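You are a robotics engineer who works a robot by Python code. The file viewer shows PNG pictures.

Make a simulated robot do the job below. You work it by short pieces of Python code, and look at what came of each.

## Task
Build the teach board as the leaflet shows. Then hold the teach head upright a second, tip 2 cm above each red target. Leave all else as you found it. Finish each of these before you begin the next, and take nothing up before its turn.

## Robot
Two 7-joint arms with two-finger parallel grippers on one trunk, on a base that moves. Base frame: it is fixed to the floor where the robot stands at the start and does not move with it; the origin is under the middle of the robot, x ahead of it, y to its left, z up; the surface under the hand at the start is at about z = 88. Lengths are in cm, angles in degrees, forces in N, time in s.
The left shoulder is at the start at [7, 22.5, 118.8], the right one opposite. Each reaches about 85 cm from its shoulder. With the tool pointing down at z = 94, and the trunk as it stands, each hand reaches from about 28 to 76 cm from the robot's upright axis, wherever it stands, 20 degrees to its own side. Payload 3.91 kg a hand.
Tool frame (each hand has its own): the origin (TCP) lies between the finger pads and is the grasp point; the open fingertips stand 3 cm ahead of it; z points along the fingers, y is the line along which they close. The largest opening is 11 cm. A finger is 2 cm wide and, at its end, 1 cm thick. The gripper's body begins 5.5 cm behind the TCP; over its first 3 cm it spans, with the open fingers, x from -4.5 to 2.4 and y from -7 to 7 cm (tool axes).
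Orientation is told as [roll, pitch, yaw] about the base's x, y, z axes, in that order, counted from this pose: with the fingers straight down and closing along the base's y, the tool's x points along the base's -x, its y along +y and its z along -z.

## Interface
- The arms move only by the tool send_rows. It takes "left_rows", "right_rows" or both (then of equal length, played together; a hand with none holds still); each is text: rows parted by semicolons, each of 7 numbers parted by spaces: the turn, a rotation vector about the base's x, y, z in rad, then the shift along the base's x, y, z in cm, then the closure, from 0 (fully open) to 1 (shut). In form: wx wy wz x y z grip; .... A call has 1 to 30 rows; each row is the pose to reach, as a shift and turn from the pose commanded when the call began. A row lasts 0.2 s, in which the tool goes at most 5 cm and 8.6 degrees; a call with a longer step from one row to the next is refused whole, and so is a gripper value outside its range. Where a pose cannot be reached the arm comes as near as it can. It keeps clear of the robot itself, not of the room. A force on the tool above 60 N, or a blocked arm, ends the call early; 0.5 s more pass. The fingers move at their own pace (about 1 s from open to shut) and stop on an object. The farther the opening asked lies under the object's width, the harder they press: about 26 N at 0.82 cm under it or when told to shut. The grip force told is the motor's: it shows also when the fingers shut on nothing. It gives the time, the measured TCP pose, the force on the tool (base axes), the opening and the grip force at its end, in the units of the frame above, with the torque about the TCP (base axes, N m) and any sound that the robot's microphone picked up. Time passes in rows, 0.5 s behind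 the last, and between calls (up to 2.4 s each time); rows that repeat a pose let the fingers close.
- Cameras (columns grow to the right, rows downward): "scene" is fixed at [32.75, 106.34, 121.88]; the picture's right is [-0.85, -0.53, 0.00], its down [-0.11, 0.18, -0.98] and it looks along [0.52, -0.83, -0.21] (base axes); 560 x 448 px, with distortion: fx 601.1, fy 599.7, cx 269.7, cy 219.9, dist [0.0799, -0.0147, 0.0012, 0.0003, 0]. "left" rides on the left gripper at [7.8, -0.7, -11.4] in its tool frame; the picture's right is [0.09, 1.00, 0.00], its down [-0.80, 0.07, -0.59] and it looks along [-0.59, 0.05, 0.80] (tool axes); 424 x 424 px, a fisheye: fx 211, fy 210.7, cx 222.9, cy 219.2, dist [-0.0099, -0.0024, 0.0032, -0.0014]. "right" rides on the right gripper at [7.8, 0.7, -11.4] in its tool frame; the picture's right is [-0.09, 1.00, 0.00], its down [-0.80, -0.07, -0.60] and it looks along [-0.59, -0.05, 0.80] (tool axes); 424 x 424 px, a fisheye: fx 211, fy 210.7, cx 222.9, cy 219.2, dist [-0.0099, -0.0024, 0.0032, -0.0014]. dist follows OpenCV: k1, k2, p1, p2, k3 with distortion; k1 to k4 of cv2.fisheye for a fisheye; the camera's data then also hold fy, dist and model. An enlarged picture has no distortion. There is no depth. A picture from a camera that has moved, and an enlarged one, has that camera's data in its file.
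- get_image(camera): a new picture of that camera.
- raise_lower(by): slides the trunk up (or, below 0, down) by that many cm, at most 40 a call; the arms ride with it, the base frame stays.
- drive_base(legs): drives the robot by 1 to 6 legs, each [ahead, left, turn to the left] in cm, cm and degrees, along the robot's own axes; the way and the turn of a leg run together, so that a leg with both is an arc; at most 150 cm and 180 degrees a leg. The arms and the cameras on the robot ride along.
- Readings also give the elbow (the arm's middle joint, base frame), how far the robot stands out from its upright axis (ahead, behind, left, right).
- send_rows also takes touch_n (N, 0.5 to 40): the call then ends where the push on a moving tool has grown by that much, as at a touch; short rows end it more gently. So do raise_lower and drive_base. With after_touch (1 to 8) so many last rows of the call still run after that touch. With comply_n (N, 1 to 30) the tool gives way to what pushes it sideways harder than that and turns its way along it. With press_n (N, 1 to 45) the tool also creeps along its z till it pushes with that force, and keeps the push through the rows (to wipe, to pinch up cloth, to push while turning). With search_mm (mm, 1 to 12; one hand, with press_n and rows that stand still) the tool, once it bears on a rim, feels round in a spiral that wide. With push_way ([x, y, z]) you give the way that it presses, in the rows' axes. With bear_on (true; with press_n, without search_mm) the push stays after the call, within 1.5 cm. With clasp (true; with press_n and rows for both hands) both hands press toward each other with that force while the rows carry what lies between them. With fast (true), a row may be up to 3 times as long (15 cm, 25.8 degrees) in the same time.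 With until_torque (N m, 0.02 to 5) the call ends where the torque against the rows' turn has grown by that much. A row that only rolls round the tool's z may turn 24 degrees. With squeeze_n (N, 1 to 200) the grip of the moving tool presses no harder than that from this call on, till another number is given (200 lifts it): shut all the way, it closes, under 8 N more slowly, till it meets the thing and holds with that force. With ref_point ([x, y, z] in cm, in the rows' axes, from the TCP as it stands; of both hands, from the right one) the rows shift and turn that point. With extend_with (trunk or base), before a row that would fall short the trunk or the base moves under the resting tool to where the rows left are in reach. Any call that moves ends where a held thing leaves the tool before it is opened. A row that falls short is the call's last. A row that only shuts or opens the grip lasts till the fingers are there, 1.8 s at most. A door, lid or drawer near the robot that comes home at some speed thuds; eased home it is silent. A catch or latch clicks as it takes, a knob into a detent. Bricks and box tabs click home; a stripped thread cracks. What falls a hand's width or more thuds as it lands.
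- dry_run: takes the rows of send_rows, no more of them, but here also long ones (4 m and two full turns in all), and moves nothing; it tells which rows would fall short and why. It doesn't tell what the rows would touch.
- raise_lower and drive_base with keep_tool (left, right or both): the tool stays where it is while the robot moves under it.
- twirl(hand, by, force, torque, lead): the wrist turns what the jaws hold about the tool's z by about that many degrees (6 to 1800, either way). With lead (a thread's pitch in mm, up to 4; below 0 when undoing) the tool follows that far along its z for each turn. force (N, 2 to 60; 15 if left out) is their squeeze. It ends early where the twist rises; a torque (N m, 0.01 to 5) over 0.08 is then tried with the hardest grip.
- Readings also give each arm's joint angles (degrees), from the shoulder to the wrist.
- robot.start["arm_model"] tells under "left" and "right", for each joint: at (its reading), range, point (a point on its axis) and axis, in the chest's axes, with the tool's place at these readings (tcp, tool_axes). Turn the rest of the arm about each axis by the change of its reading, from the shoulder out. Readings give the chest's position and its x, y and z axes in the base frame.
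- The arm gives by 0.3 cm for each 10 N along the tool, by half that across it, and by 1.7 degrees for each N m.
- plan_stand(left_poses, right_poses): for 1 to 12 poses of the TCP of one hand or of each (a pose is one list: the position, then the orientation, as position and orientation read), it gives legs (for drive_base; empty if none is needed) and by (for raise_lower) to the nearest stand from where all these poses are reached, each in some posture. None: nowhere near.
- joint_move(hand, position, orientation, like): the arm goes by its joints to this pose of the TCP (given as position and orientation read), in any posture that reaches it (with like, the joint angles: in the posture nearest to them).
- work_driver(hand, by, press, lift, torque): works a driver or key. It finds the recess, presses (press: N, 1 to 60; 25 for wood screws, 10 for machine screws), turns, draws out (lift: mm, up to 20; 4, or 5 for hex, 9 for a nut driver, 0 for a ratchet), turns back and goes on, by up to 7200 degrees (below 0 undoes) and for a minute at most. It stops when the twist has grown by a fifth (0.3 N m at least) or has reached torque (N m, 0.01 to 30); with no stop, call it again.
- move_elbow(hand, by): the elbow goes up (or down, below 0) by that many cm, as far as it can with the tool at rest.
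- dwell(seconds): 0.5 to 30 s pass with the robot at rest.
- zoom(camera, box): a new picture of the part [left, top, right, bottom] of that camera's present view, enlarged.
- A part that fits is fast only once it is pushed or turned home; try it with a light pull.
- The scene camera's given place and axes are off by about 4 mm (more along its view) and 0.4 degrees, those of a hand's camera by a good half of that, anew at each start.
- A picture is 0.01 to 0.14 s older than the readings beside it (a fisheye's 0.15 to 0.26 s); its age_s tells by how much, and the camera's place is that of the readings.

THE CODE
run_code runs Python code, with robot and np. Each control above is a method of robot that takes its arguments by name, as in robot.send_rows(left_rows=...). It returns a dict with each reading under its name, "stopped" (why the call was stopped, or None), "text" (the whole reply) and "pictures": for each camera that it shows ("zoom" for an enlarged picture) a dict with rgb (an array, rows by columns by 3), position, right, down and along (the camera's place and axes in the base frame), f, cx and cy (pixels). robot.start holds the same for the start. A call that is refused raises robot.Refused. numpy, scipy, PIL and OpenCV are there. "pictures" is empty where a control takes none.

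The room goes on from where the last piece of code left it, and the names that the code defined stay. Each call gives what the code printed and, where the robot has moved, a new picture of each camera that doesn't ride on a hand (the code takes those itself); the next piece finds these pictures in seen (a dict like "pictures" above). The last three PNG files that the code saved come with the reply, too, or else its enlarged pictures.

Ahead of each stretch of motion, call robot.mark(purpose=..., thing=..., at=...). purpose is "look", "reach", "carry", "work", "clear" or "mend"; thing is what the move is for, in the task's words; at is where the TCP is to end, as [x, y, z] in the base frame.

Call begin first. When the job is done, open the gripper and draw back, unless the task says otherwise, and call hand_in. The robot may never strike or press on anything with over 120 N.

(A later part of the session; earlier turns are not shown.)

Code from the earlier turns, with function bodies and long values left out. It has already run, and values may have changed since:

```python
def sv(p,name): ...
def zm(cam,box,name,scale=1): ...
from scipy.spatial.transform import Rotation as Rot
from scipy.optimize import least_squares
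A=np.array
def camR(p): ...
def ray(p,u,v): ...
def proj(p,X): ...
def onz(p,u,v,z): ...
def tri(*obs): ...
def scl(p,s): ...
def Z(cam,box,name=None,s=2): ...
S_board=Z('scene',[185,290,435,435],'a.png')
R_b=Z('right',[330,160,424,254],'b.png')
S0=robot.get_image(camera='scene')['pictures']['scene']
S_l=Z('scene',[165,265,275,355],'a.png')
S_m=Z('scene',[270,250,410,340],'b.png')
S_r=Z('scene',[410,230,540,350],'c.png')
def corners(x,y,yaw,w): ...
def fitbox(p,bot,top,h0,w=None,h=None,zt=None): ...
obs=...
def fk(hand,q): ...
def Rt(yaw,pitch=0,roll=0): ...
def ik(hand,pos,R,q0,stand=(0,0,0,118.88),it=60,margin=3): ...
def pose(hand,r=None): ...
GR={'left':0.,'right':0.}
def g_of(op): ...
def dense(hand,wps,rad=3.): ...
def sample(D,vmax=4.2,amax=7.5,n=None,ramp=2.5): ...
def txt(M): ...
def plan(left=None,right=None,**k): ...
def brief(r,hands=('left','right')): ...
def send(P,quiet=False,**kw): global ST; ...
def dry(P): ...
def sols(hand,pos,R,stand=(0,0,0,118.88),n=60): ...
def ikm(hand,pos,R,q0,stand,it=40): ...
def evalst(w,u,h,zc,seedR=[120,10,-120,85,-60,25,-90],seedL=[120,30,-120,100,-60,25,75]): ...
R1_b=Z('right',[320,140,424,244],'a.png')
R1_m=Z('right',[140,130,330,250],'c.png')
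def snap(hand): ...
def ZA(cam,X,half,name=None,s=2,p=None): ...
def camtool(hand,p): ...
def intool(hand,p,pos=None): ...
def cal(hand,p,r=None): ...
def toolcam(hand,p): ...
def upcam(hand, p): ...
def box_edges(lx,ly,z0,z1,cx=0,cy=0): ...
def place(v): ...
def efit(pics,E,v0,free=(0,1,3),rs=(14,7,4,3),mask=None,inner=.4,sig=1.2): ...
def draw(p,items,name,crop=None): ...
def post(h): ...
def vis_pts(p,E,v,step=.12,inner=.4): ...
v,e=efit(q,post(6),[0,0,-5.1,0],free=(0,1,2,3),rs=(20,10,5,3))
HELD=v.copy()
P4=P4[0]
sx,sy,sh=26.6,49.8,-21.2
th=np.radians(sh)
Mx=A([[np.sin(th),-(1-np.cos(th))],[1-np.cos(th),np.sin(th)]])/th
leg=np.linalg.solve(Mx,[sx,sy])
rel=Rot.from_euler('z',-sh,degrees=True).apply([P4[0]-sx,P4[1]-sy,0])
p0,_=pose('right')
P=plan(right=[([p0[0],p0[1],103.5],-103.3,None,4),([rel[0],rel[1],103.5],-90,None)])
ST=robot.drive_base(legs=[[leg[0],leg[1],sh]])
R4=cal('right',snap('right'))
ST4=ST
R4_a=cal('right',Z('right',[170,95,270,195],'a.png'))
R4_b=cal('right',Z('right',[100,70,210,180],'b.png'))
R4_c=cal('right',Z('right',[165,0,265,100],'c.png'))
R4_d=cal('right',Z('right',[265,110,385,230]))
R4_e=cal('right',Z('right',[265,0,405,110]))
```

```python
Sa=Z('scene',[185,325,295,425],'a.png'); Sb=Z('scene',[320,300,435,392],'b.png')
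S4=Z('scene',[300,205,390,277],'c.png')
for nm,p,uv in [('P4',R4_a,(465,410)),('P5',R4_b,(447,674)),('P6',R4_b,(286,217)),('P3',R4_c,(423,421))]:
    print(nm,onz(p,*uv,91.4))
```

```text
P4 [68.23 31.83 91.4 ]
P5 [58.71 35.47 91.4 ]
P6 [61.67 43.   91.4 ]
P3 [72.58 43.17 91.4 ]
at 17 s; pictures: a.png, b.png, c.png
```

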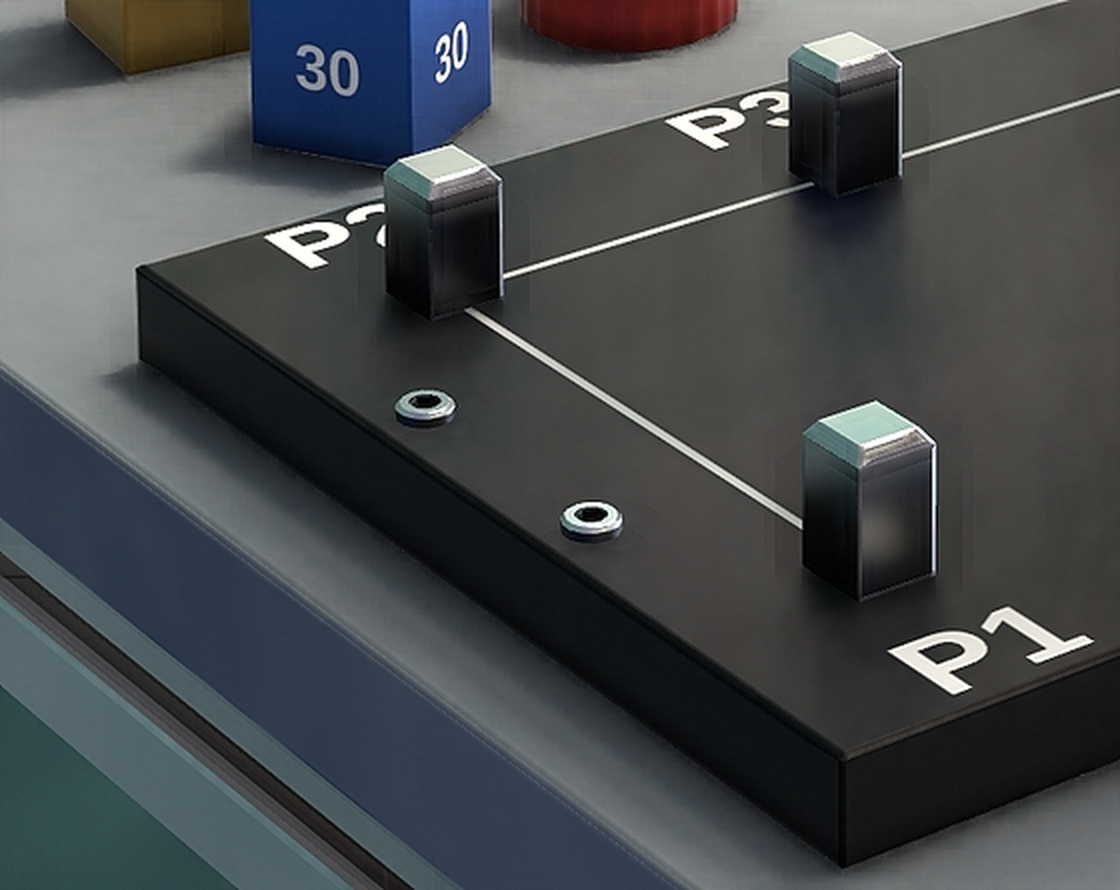

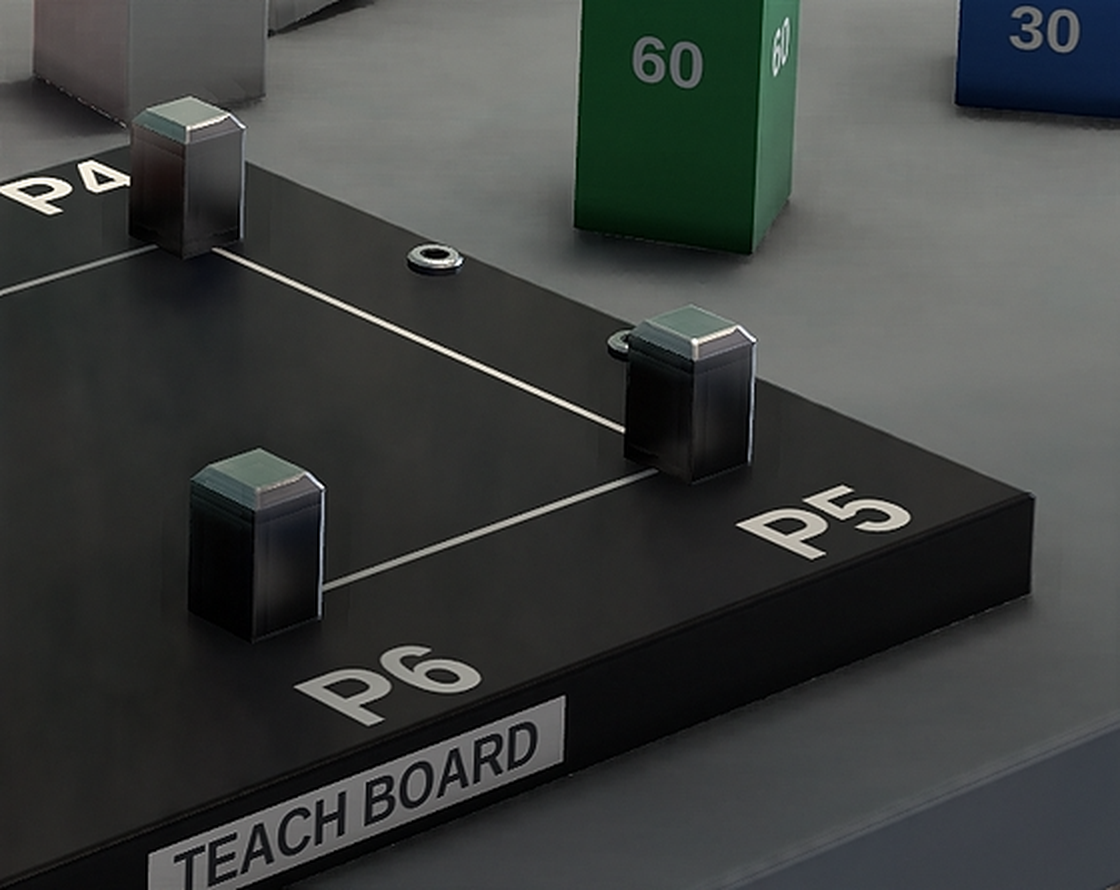

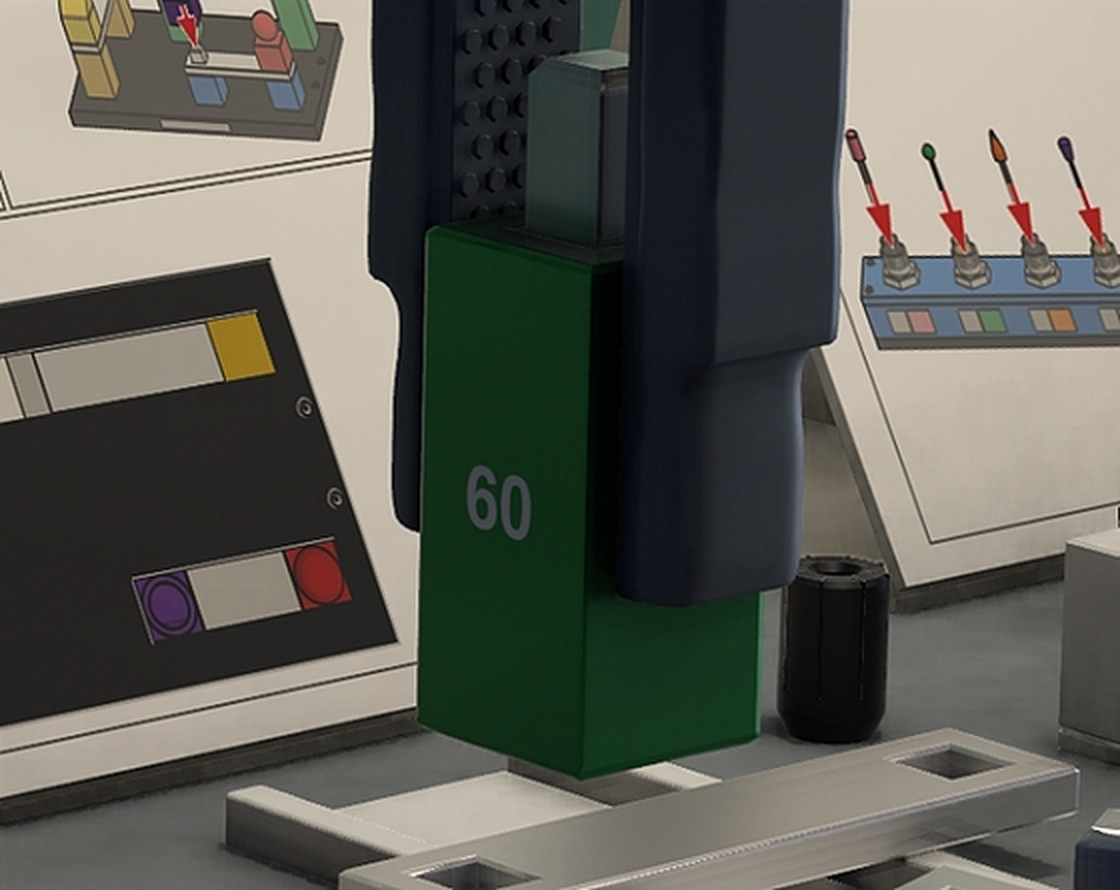

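```python
def adj(p,d,c=None):
    q=dict(p); Rd=Rot.from_rotvec(np.radians(d[3:6])).as_matrix(); R=Rd@camR(p); o=A(p['position'],float)
    q['position']=(o if c is None else c+Rd@(o-c))+d[:3]; q['right'],q['down'],q['along']=R[:,0],R[:,1],R[:,2]; return q
def bframe(x,y,yaw):
    R=Rot.from_euler('z',yaw,degrees=True).as_matrix(); return lambda b,a,z: A([x,y,0])+R@A([b,a,z])
def bpts(m):
    x,y,yaw,zb,hp,hs,Lw,Lu,a12,a3,a45,a6,b1,b234,b56,sa,sb,th=m; F=bframe(x,y,yaw); t=zb+hp
    return {'P1':F(b1,a12,t),'P2':F(b234,a12,t),'P3':F(b234,a3,t),'P4':F(b234,a45,t),'P5':F(b56,a45,t),'P6':F(b56,a6,t),
     'C1':F(-Lw/2,Lu/2,zb-.03),'C2':F(Lw/2,Lu/2,zb-.03),'C4':F(Lw/2,-Lu/2,zb-.03),'C5':F(-Lw/2,-Lu/2,zb-.03),'C1b':F(-Lw/2,Lu/2,zb-th),'C2b':F(Lw/2,Lu/2,zb-th),'C5b':F(-Lw/2,-Lu/2,zb-th),
     'sL1':F(-sb,sa,zb+hs),'sL2':F(sb,sa,zb+hs),'sR1':F(-sb,-sa,zb+hs),'sR2':F(sb,-sa,zb+hs)}
R_bc=cal('right',R_b,robot.start); R1_bc=cal('right',R1_b,{'right_position':[44.33,-.96,121.55],'right_orientation':[-.1,.1,.1]})
OB=[('S',Sa,{'P2':(441,163),'P3':(844,48),'P1':(868,422),'sL2':(425,402),'sL1':(591,515),'C2':(137,267),'C1':(843,757),'C1b':(844,866),'C2b':(140,360)}),
('S',Sb,{'P4':(187,112),'P6':(258,467),'P5':(690,322),'sR2':(435,254),'C5':(1033,494),'C5b':(1031,594)}),
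('R4',R4_a,{'P4':(465,410),'sR2':(302,537),'sR1':(72,563),'C4':(685,537)}),
('R4',R4_b,{'P5':(447,674),'P6':(286,217),'C5':(390,778),'sR1':(624,727),'sR2':(782,709)}),('R4',R4_c,{'P3':(423,421)}),
('R0',R_bc,{'C5':(373,273),'C1':(811,421),'C2':(480,670),'sL1':(659,527),'sL2':(581,587),'sR2':(206,483),'sR1':(271,412),'P1':(738,489),'P6':(550,433),'P5':(402,387),'P3':(421,612),'P2':(530,640)}),
('R1',R1_bc,{'C5':(263,335),'C1':(611,452),'C2':(376,659),'sR1':(194,445),'sR2':(149,502),'sL1':(502,540),'sL2':(447,588),'P5':(287,420),'P6':(401,458),'P1':(549,504),'P3':(319,606),'P2':(404,630)})]
t4,Rr4=pose('right',ST4); w2=1.37
heldobs=[((w2,w2,5.17),(419,722)),((w2,-w2,5.17),(583,779)),((-w2,-w2,5.17),(759,738)),((w2,w2,-.77),(427,230)),((w2,-w2,-.77),(592,264))]
m0=A([66.7,42.7,-21.3,89.4,2,.15,17,25,9.5,2.5,-9.5,-1.5,-5,5.2,-5.2,11.7,2,1.5])
def unpack(x): return x[:18],{'S':x[18:24],'R4':x[24:30],'R0':x[30:36],'R1':x[36:42]},x[42:48]
def res(x,verbose=False):
    m,D,mt=unpack(x); B=bpts(m); r=[]
    for k,p,o in OB:
        if k!='S':
            t,R=p['tcp']; p=adj(adj(p,np.r_[R@mt[:3],R@mt[3:]],t+R@A([0,0,3])),D[k],t)
        else: p=adj(p,D[k])
        for n,uv in o.items():
            e=proj(p,B[n])[0]-uv; r+=list(e/1.5)
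            if verbose and np.abs(e).max()>2: print(k,n,e)
    Rd=Rot.from_rotvec(np.radians(D['R4'][3:])).as_matrix()
    for X,uv in heldobs:
        e=proj(adj(S4,D['S']),t4+D['R4'][:3]+Rd@Rr4@(A(X)+[.05,0,0]))[0]-uv; r+=list(e/4)
        if verbose: print('held',e)
    r+=list(D['S']/A([.5,.5,.4,.4,.4,.4]))
    for k in ('R4','R0','R1'): r+=list(D[k]/A([.12,.12,.12,.12,.12,.12]))
    r+=list(mt/A([.05,.02,.1,.25,.25,.15])); r.append((m[3]-m[17]-87.92)/.1)
    return A(r)
s=least_squares(res,np.r_[m0,np.zeros(30)],loss='soft_l1'); res(s.x,True); BM,DD,mt=unpack(s.x); print(BM,DD,mt,s.cost); B=bpts(BM)
for k in B: print(k,B[k])
```

```text
S C5b [-2.33 -0.92]
R4 P4 [-2.47 -0.27]
R4 P5 [ 1.45 -2.72]
R0 C1 [ 2.46 -1.25]
R0 C2 [-3.23 -1.07]
R0 P1 [-2.25  1.11]
R1 C2 [-3.72 -0.21]
held [2.95 2.19]
held [-1.13 -1.15]
held [-0.94  0.17]
held [ 3.65 -4.12]
held [1.14 3.21]
[ 66.91  42.37 -21.38  89.39   2.03   0.19  17.01  24.97   9.55   2.54  -9.47  -1.48  -5.07   4.97  -5.06  11.71   2.     1.46] {'S': array([-0.58,  0.3 ,  0.29, -0.12, -0.3 ,  0.25]), 'R4': array([-0.03,  0.03, -0.09, -0.07,  0.06,  0.02]), 'R0': array([ 0.03, -0.02, -0.  , -0.  ,  0.05, -0.07]), 'R1': array([ 0.03, -0.02,  0.04, -0.01, -0.02, -0.05])} [-0.17 -0.01  0.07  0.1  -0.14  0.29] 26.424131273886648
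P1 [65.66 53.11 91.43]
P2 [75.02 49.45 91.43]
P3 [72.46 42.92 91.43]
P4 [68.08 31.74 91.43]
P5 [58.75 35.39 91.43]
P6 [61.66 42.83 91.43]
C1 [63.54 57.09 89.36]
C2 [79.38 50.89 89.36]
C4 [70.27 27.64 89.36]
C5 [54.44 33.84 89.36]
C1b [63.54 57.09 87.94]
C2b [79.38 50.89 87.94]
C5b [54.44 33.84 87.94]
sL1 [69.31 54.   89.58]
sL2 [73.04 52.54 89.58]
sR1 [60.77 32.19 89.58]
sR2 [64.5  30.73 89.58]
at 17 s; pictures: none, as the robot has not moved
```

```python
DS=DD['S'].copy(); BY=-21.38; ZB=89.4; ZT=87.92
FB=bframe(66.92,42.39,BY)
PEG={'P1':FB(-5,9.5,0)[:2],'P2':FB(5,9.5,0)[:2],'P3':FB(5,2.5,0)[:2],'P4':FB(5,-9.5,0)[:2],'P5':FB(-5,-9.5,0)[:2],'P6':FB(-5,-1.5,0)[:2]}
PEG={k:v+A([.02,-.03]) for k,v in PEG.items()}; print(PEG)
def SZ(X,half,name=None): return adj(ZA('scene',X,half,name,p=adj(S0,DS)),DS)
yaw=BY-90
tg=A([68.11,31.71,97.5])-Rt(yaw)@A([.05,0,0])
robot.mark(purpose='carry',thing='green 60 post',at=list(tg))
P=plan(right=[(tg,yaw,None)],vmax=3); send(P)
H2=cal('right',Z('right',[172,110,272,210],'a.png')); S5=SZ([68.1,31.7,92.5],45,'b.png'); ST5=ST
```

```text
{'P1': array([65.75, 53.03]), 'P2': array([75.06, 49.38]), 'P3': array([72.51, 42.87]), 'P4': array([68.13, 31.69]), 'P5': array([58.82, 35.34]), 'P6': array([61.74, 42.79])}
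right p [68.04, 31.5, 97.22] o [-0.2, 0.3, -111.5] F [0.2, 0.3, -1.8] T [-0.03, -0.01, -0.01] gap 2.77 gf 25.7 q [106.6, 9.7, -115.6, 96.2, -65.3, 13.8, -95.1]
t 18.4 stopped None ["right joints allow a turn about the tool's z of: [270.0, -100.0]"]
at 18 s; pictures: scene, a.png, b.png
```

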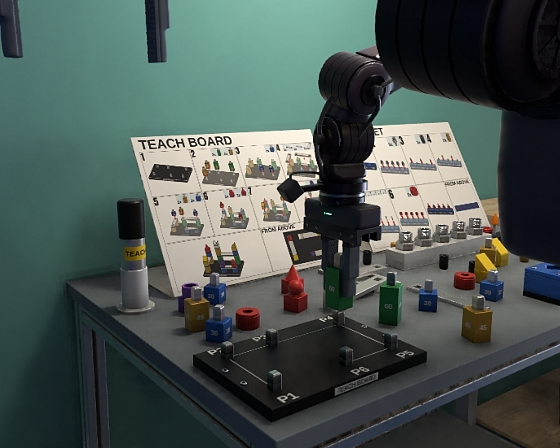

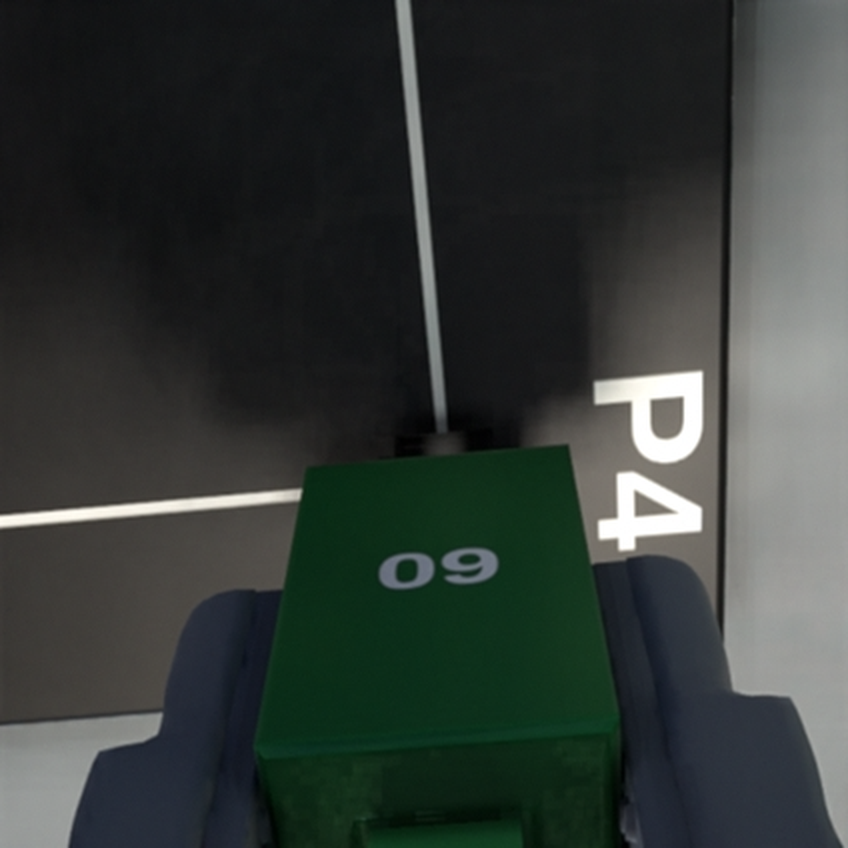

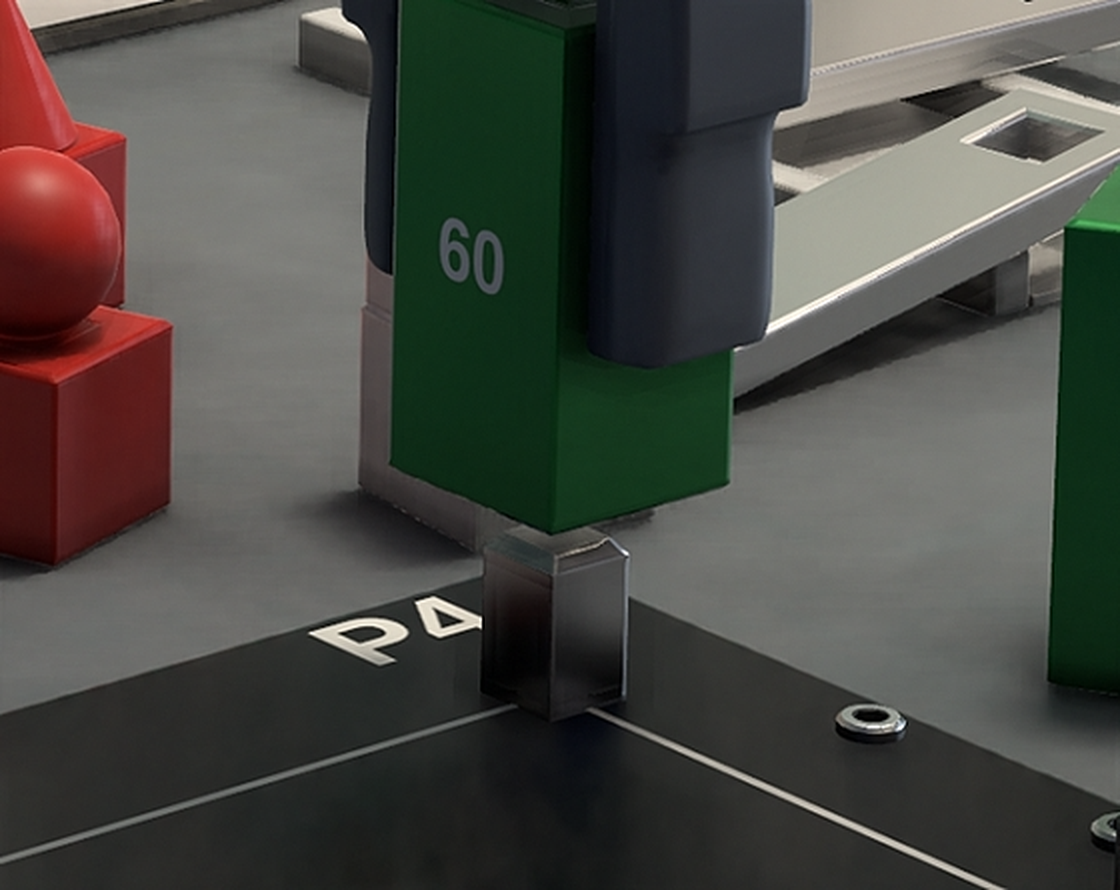

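```python
def lineX(p,l1,l2,z):
    a,b,c,d=[onz(p,*u,z)[:2] for u in (*l1,*l2)]
    t=np.linalg.solve(np.c_[b-a,c-d],c-a); return a+t[0]*(b-a), np.degrees(np.arctan2(*(a-b)[::-1])), np.degrees(np.arctan2(*(d-c)[::-1]))
X,y1,y2=lineX(H2,((403,0),(441,430)),((0,521),(300,495)),ZB); t,R=pose('right'); print('peg in tool',R.T@(np.r_[X,91.4]-t),y1,y2)
v,e=efit(upcam('right',H2),post(6),HELD,free=(0,1,2,3)); print(v,e)
v,e=efit(S5,post(6),[68.1,31.7,92.1,BY],free=(0,1,2)); print(v,e)
def rel(hand,ds,g=None,rv=(0,0,0)):
    g=GR[hand] if g is None else g
    return {hand:A([[*rv,*d,g] for d in ds],float)}
robot.mark(purpose='work',thing='green 60 post onto peg P4',at=[68.1,31.7,94.6])
r=send(rel('right',[(0.03,0,-z) for z in (.5,1,1.5,2,2.4,2.7,3.0,3.3)]),touch_n=12)
S6=SZ([68.1,31.7,92.5],45,'b.png')
```

```text
peg in tool [0.14 0.01 5.82] 68.65361312688428 -21.336563999663937
[-0.19  0.01 -4.83  0.35  0.    0.  ] (120, 0.44, 0.85)
[ 67.69  32.46  92.43 -21.38   0.     0.  ] (135, 0.45, 0.97)
right p [67.95, 31.65, 94.56] o [0.1, 0.0, -111.4] F [-0.1, 0.2, -0.8] T [0.01, 0.0, -0.01] gap 2.77 gf 26.1 q [103.8, 8.4, -117.4, 94.4, -63.7, 11.4, -95.5]
t 20.8 stopped stopped in row 8 (right hand): the force on the tool changed by as much as was asked; the commanded pose now lies on the row's line, as far along as the tool got ["right joints allow a turn about the tool's z of: [270.0, -90.0]", "stopped in row 8 (right hand): the force on the tool changed by as much as was asked; the commanded pose now lies on the row's line, as far along as the tool got"]
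at 21 s; pictures: scene, b.png
```

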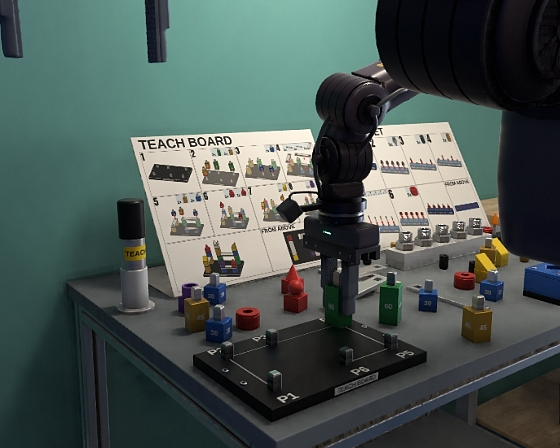

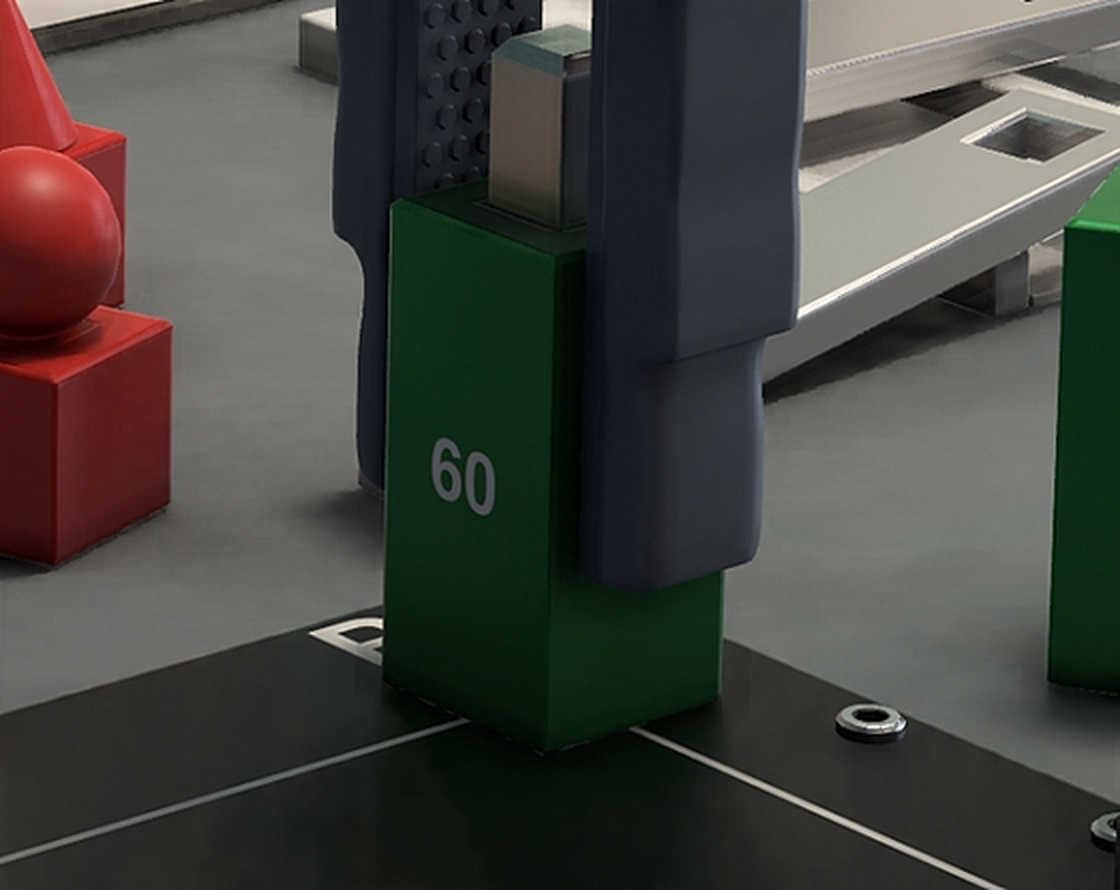

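```python
v,e=efit(S6,post(6),[68.08,31.74,89.4,BY],free=(0,2)); print(v,e); 
S7=SZ([68.1,31.7,90],20,'a.png'); draw(S7,[(post(6),[68.08,31.74,89.39,BY])],'b.png')
for z in (89.3,89.4,89.5,89.6):
    v,e=efit(S6,post(6),[68.08,31.74,z,BY],free=(0,1)); print(v,e)
```

```text
[ 68.09  31.74  89.48 -21.38   0.     0.  ] (174, 0.3, 0.89)
[ 68.28  31.36  89.3  -21.38   0.     0.  ] (168, 0.37, 0.87)
[ 68.18  31.56  89.4  -21.38   0.     0.  ] (171, 0.36, 0.94)
[ 68.07  31.78  89.5  -21.38   0.     0.  ] (173, 0.32, 0.88)
[ 67.97  32.    89.6  -21.38   0.     0.  ] (170, 0.5, 0.88)
at 21 s; pictures: a.png, b.png
```

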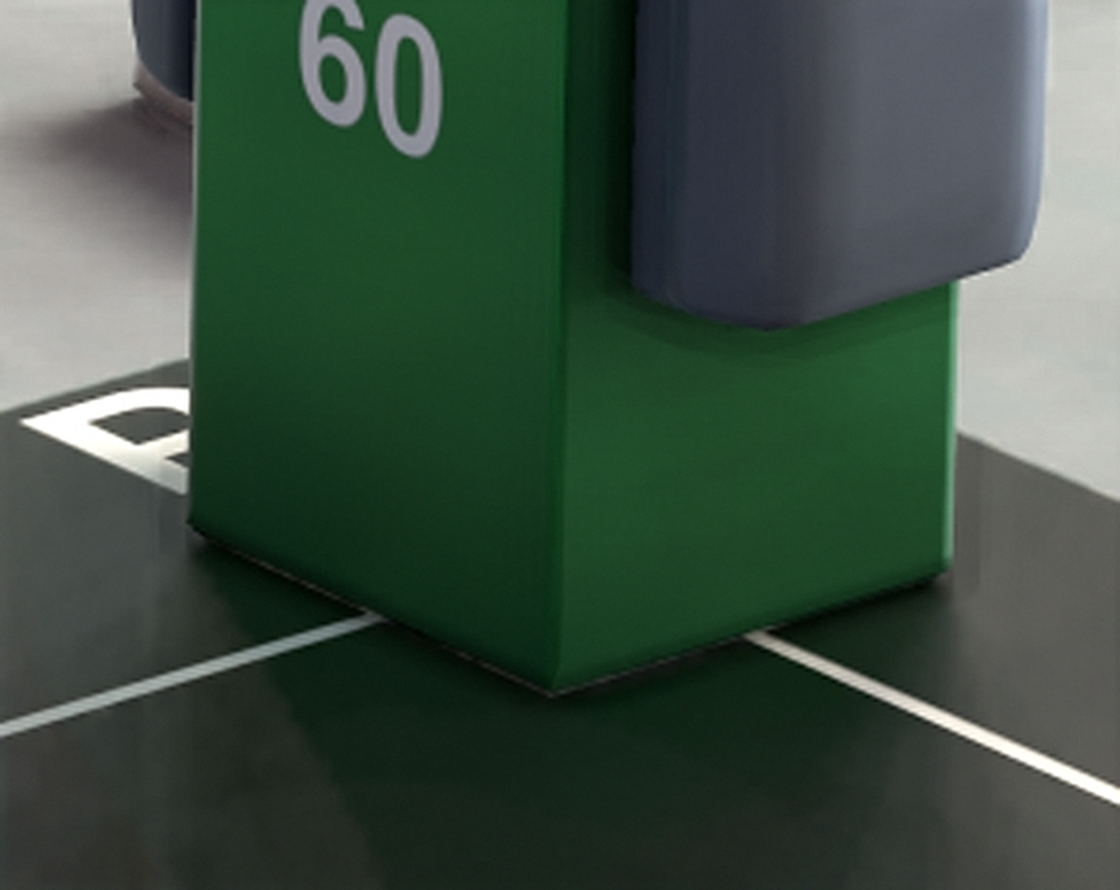

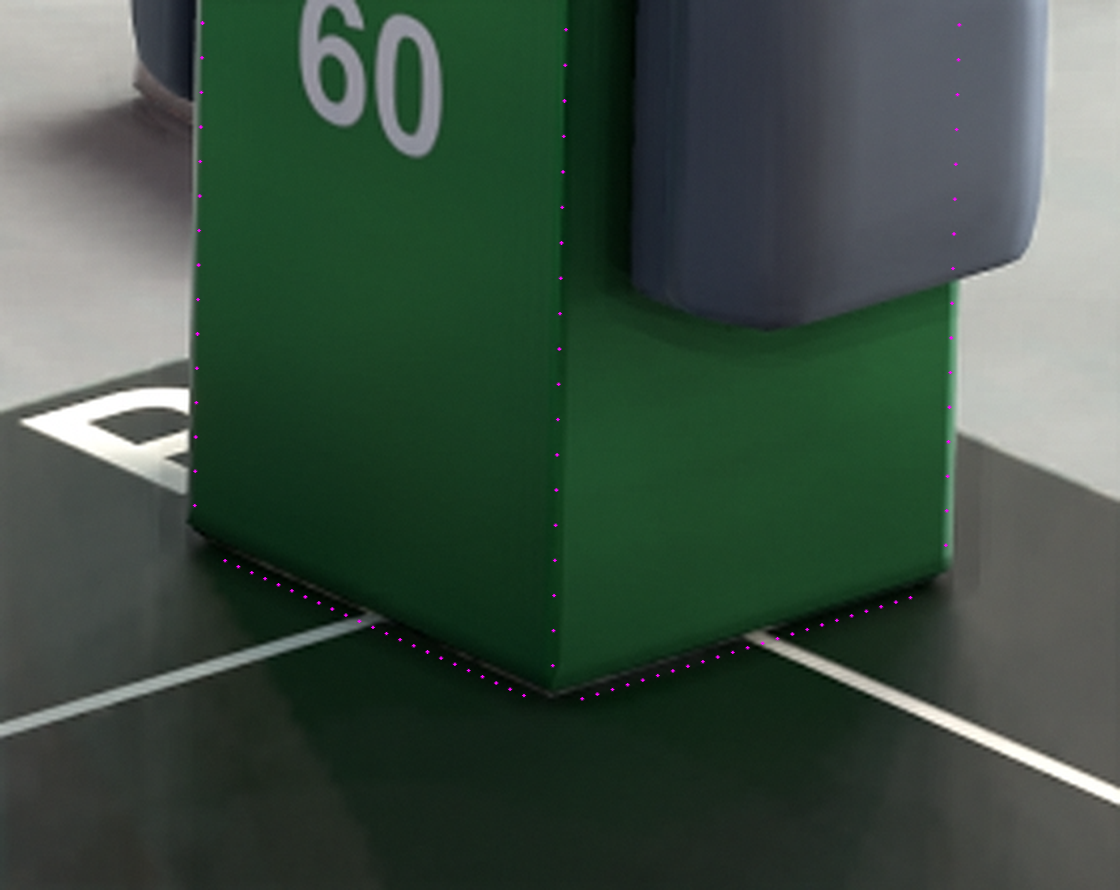

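```python
robot.mark(purpose='work',thing='green 60 post onto peg P4',at=[68.1,31.7,94.5])
r=send(rel('right',[(0,0,0)]*4),press_n=20)
S7=SZ([68.1,31.7,90],20,'a.png'); S6=SZ([68.1,31.7,92.5],45)
print(efit(S6,post(6),[68.08,31.74,89.4,BY],free=(0,2)))
```

```text
right p [67.95, 31.64, 94.55] o [0.1, 0.0, -111.5] F [-3.3, 0.3, 18.4] T [-0.02, 0.21, -0.03] gap 2.77 gf 26.2 q [103.5, 8.2, -117.5, 93.8, -63.6, 11.6, -95.9]
t 21.9 stopped None ["right joints allow a turn about the tool's z of: [270.0, -90.0]"]
(array([ 68.09,  31.74,  89.48, -21.38,   0.  ,   0.  ]), (169, 0.26, 0.9))
at 22 s; pictures: scene, a.png
```

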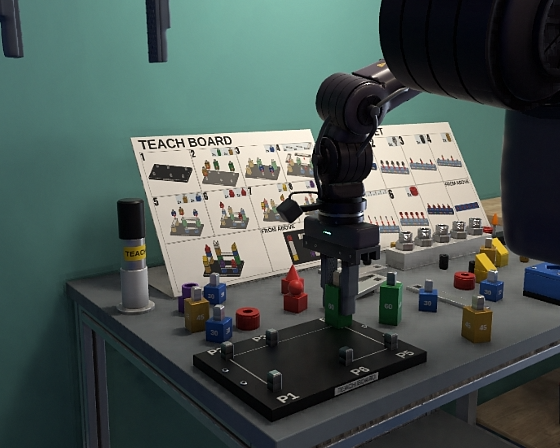

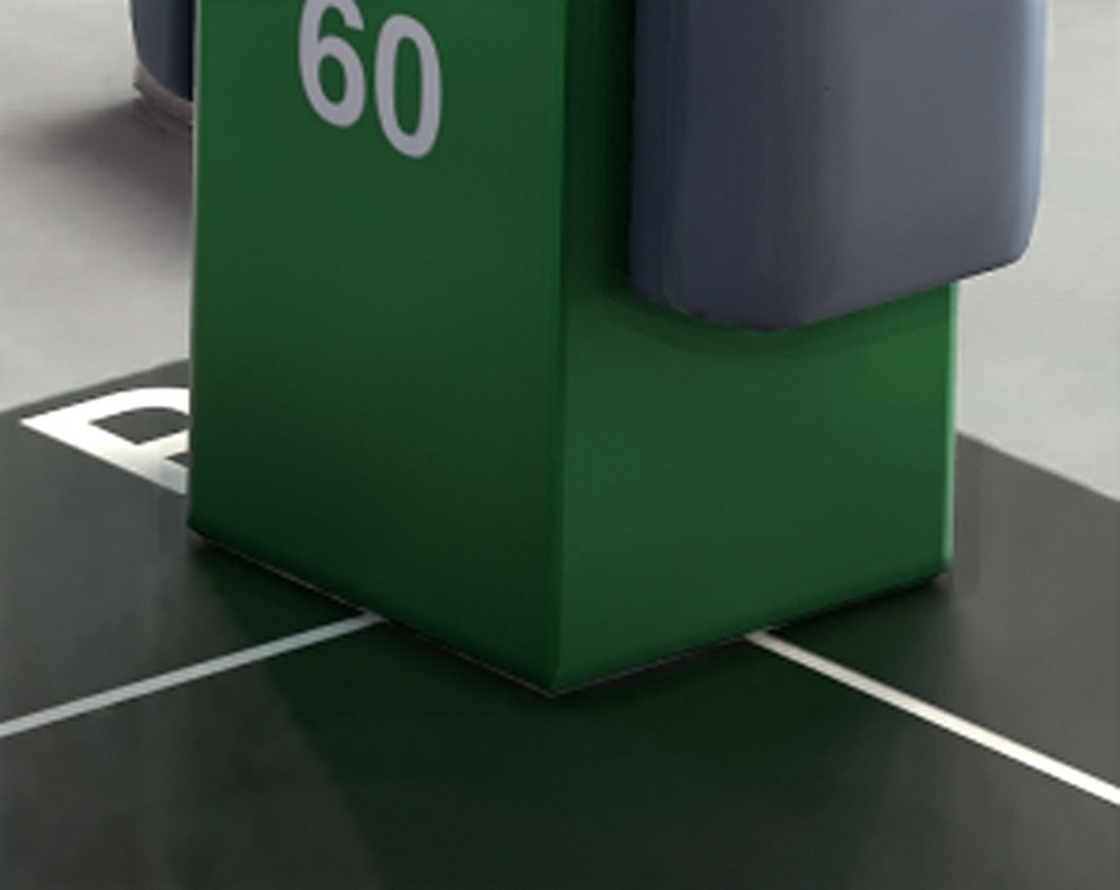

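```python
r=robot.get_image(camera='right'); print(r['text'])
```

```text
taken
at 22 s; pictures: none, as the robot has not moved
```

```python
robot.mark(purpose='work',thing='green 60 post, light pull',at=[68.1,31.7,94.8])
r=send(rel('right',[(0,0,.12),(0,0,.25)]))
S6=SZ([68.1,31.7,92.5],45)
print(efit(S6,post(6),[68.08,31.74,89.5,BY],free=(0,2)))
```

```text
right p [67.96, 31.64, 94.55] o [0.1, 0.0, -111.5] F [-4.2, -0.5, 13.7] T [0.01, 0.11, -0.02] gap 2.77 gf 26.1 q [103.6, 8.2, -117.4, 93.8, -63.7, 11.6, -95.9]
t 22.5 stopped None ["right joints allow a turn about the tool's z of: [270.0, -90.0]"]
(array([ 68.1 ,  31.74,  89.48, -21.38,   0.  ,   0.  ]), (172, 0.34, 0.94))
at 23 s; pictures: scene, 086_zoom.png
```

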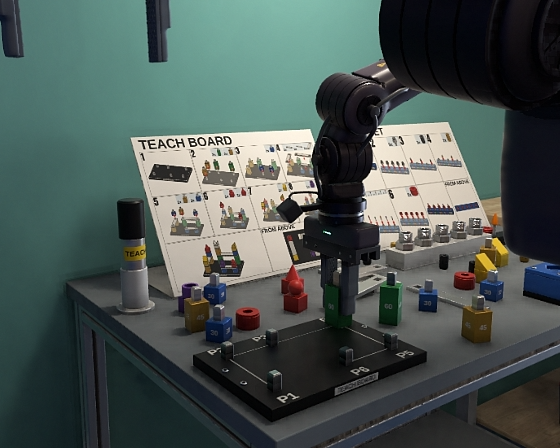

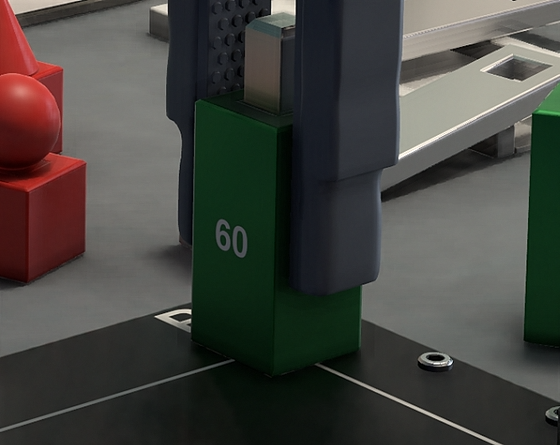

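```python
r=send(rel('right',[(0,0,.3),(0,0,.6),(0,0,.8)]))
S6=SZ([68.1,31.7,92.5],45)
print(efit(S6,post(6),[68.08,31.74,89.6,BY],free=(0,2)))
```

```text
right p [67.92, 31.64, 94.62] o [0.1, 0.1, -111.5] F [0.0, 1.4, -1.8] T [0.02, 0.01, -0.01] gap 2.77 gf 26.1 q [103.8, 8.6, -117.2, 94.7, -63.8, 11.3, -95.5]
t 23.5 stopped None ["right joints allow a turn about the tool's z of: [270.0, -90.0]"]
(array([ 68.07,  31.74,  89.56, -21.38,   0.  ,   0.  ]), (171, 0.61, 0.87))
at 23 s; pictures: scene, 089_zoom.png
```

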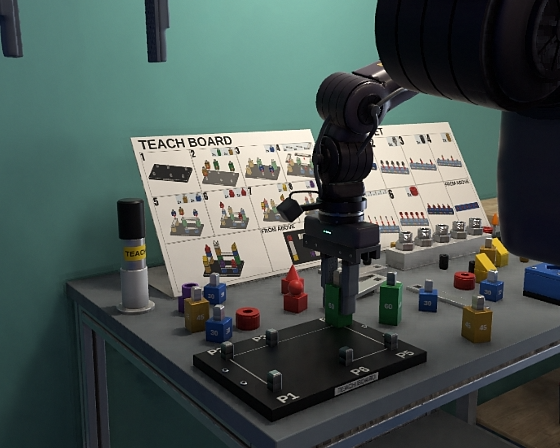

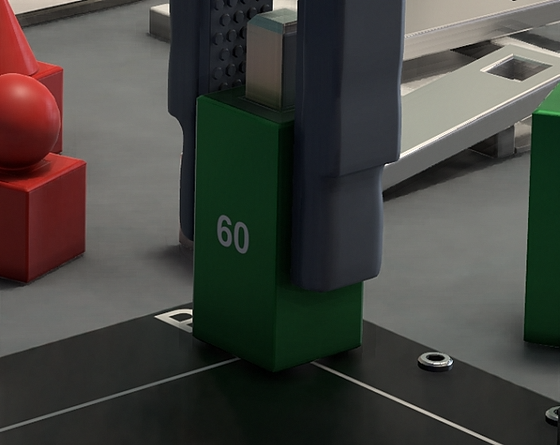

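```python
ZT=87.97
Slc,Smc,Src=adj(S_l,DS),adj(S_m,DS),adj(S_r,DS)
PART={}
for k,(p,b,t,h) in obs.items():
    p=adj(p,DS); v,e=fitbox(p,b,t,h,zt=ZT+.05)
    hh={'ball':2.5,'vee':2.5}.get(k,h)
    v2,e2=efit(p,post(hh),[v[0],v[1],ZT,v[2]]); PART[k]=v2; print(k,v,v2[:4],e2)
R1_mc=cal('right',R1_m,{'right_position':[44.33,-.96,121.55],'right_orientation':[-.1,.1,.1]})
sv(R4_d,'a.png'); sv(R4_e,'b.png')
draw(R1_mc,[(post(3),PART['blueR']),(post(3),PART['blueM']),(post(4.5),PART['goldF'])],'c.png');
```

```text
goldL [ 86.77  40.95 -29.09   2.81   4.34] [ 86.78  41.03  87.97 -28.99] (226, 0.47, 0.99)
blueLfar [91.67 30.27 12.87  2.78  2.88] [91.67 30.29 87.97 12.04] (202, 0.54, 0.91)
blueLnear [81.61 42.38  9.99  2.8   2.87] [81.62 42.39 87.97  9.81] (201, 0.6, 0.78)
ball [78.34 26.37 -1.82  2.79  2.46] [78.38 26.29 87.97 -3.43] (198, 0.45, 0.89)
vee [ 73.17  22.65 -28.94   2.73   2.48] [ 73.21  22.59  87.97 -29.92] (156, 0.43, 0.86)
green1 [63.5  23.24  8.35  2.79  5.89] [63.5  23.24 87.97  7.88] (227, 0.48, 0.94)
blueM [60.54 14.6  17.26  2.77  2.91] [60.54 14.62 87.97 17.58] (165, 0.5, 0.99)
blueR [53.27  3.73 -9.74  2.85  2.82] [ 53.24   3.9   87.97 -10.28] (211, 0.52, 0.98)
goldF [ 51.    22.75 -39.48   2.77   4.37] [ 51.02  22.76  87.97 -40.54] (228, 0.47, 0.96)
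at 23 s; pictures: a.png, b.png, c.png
```

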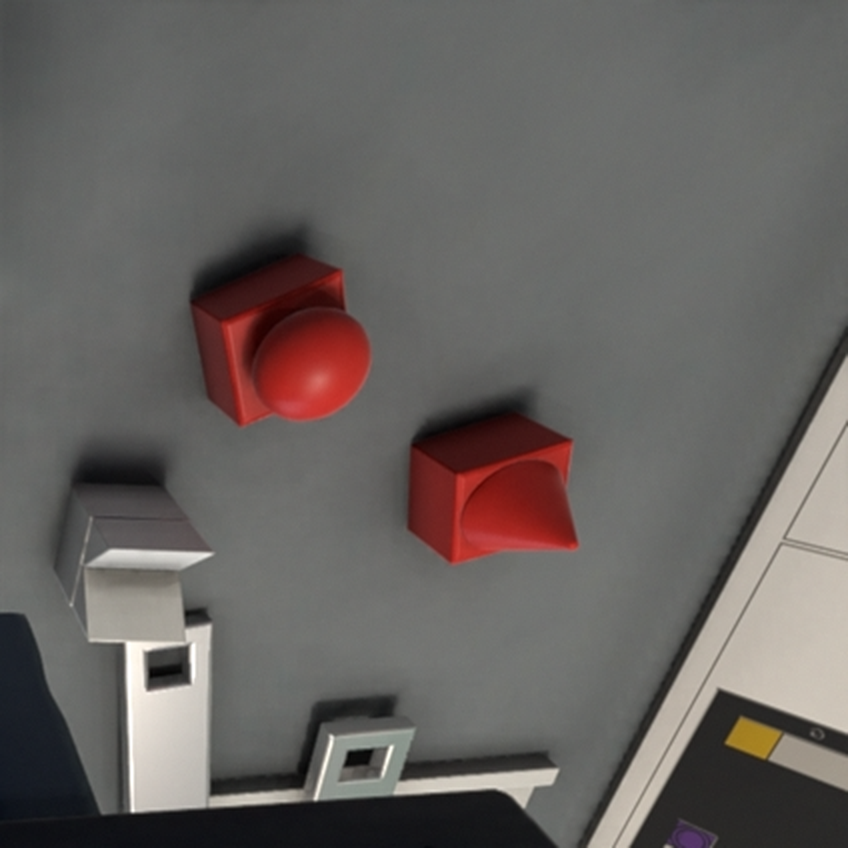

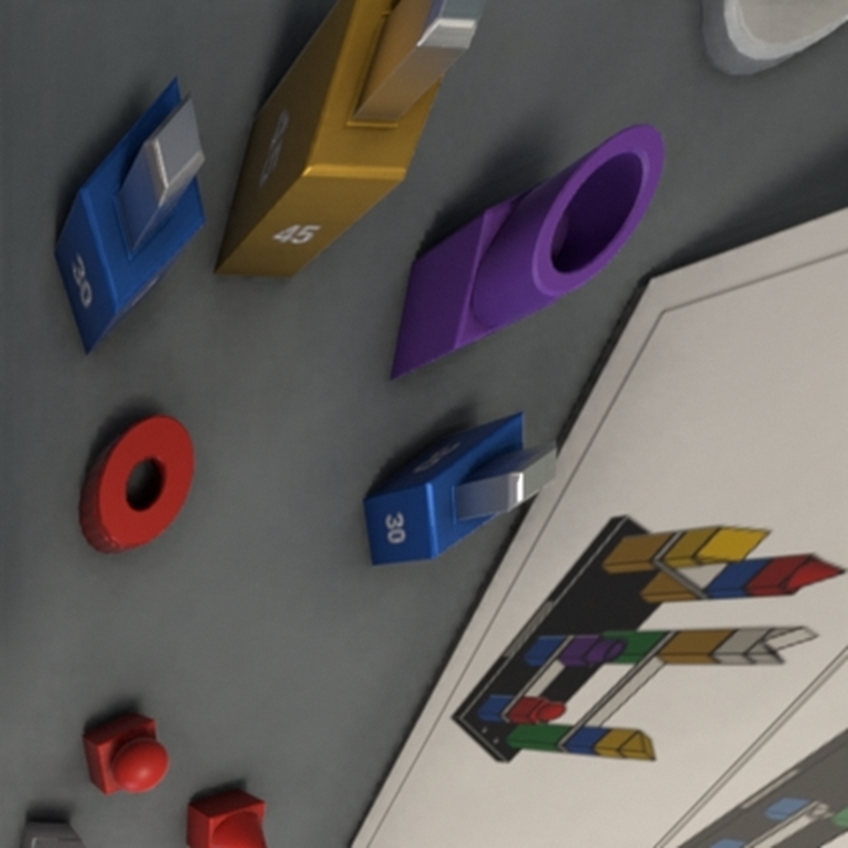

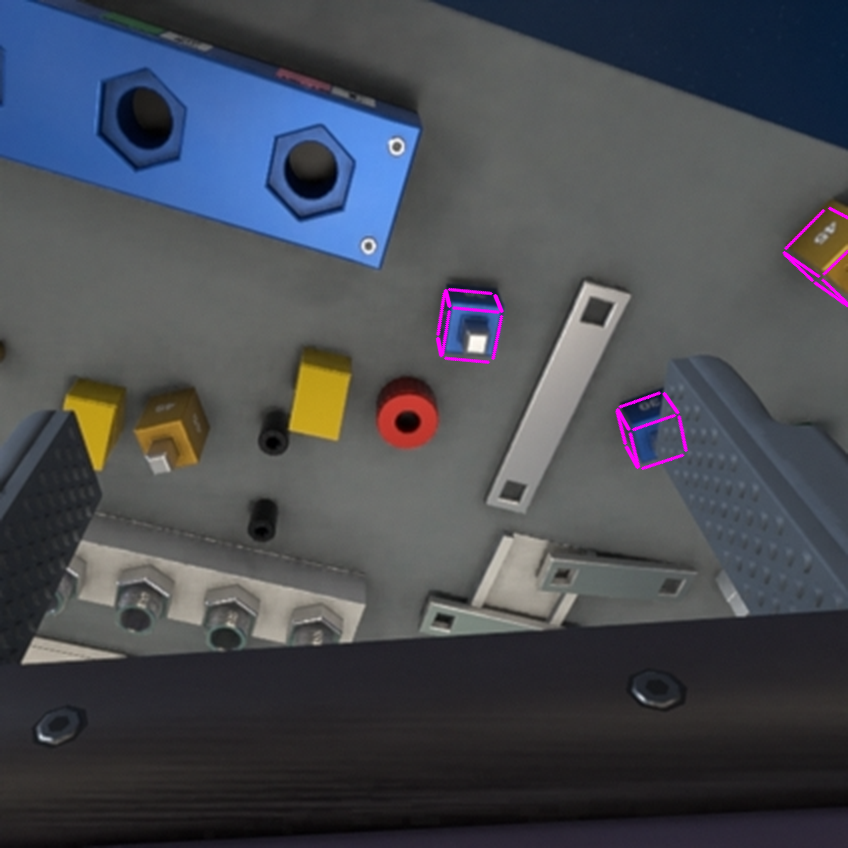

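```python
def cat(*Ps):
    return {h:np.concatenate([P[h] for P in Ps]) for h in Ps[0]}
def release_rows(hand,dz,op):
    return {hand:A([[0,0,0,0,0,dz,GR[hand]],[0,0,0,0,0,dz,g_of(op)]])} if dz else {hand:A([[0,0,0,0,0,0,g_of(op)]])}
robot.mark(purpose='work',thing='green 60 post onto peg P4',at=[68.1,31.7,94.5])
send(rel('right',[(0,0,-.25)]),quiet=True)
g=PART['green1']; p0,_=pose('right'); op=4.8
robot.mark(purpose='reach',thing='second green 60 post',at=[g[0],g[1],101.5])
GR['right']=g_of(op)
P=plan(right=[([p0[0],p0[1],101.8],-111.4,None,3),([g[0],g[1],101.8],g[3]-90,None)])
P=cat(release_rows('right',0,op),P); dry(P); send(P)
def HZ(hand,X,half,name=None): return cal(hand,ZA(hand,X,half,name,p=cal(hand,snap(hand))))
def mpart(hand,E,v0,zc,half=45,name='a.png',free=(0,1,3),rs=(30,16,8,4,3),**k):
    p=HZ(hand,[v0[0],v0[1],zc],half); v,e=efit(p,E,v0,free=free,rs=rs,**k); draw(p,[(E,v)],name); print('fit',v,e); return v,p
v,pp=mpart('right',post(6),g,92)
print(efit(pp,post(6),v,free=(0,1,2,3)))
S6=SZ([68.1,31.7,92.5],45,'b.png'); print(efit(S6,post(6),[68.08,31.74,89.5,BY],free=(0,2)))
```

```text
9 rows: every row is in reach
right p [63.76, 23.14, 101.66] o [-0.1, 0.0, -82.1] F [0.1, -0.6, -0.6] T [-0.03, -0.03, 0.02] gap 4.79 gf 0.0 q [117.0, 26.1, -119.6, 109.8, -66.0, 17.0, -129.2]
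t 26.7 stopped None ["right joints allow a turn about the tool's z of: [300.0, -50.0]"]
fit [63.43 23.34 87.97  8.97  0.    0.  ] (175, 0.59, 0.97)
(array([63.43, 23.29, 87.78,  8.57,  0.  ,  0.  ]), (173, 0.49, 0.94))
(array([ 68.08,  31.74,  89.48, -21.38,   0.  ,   0.  ]), (214, 0.56, 0.86))
at 27 s; pictures: scene, a.png, b.png
```

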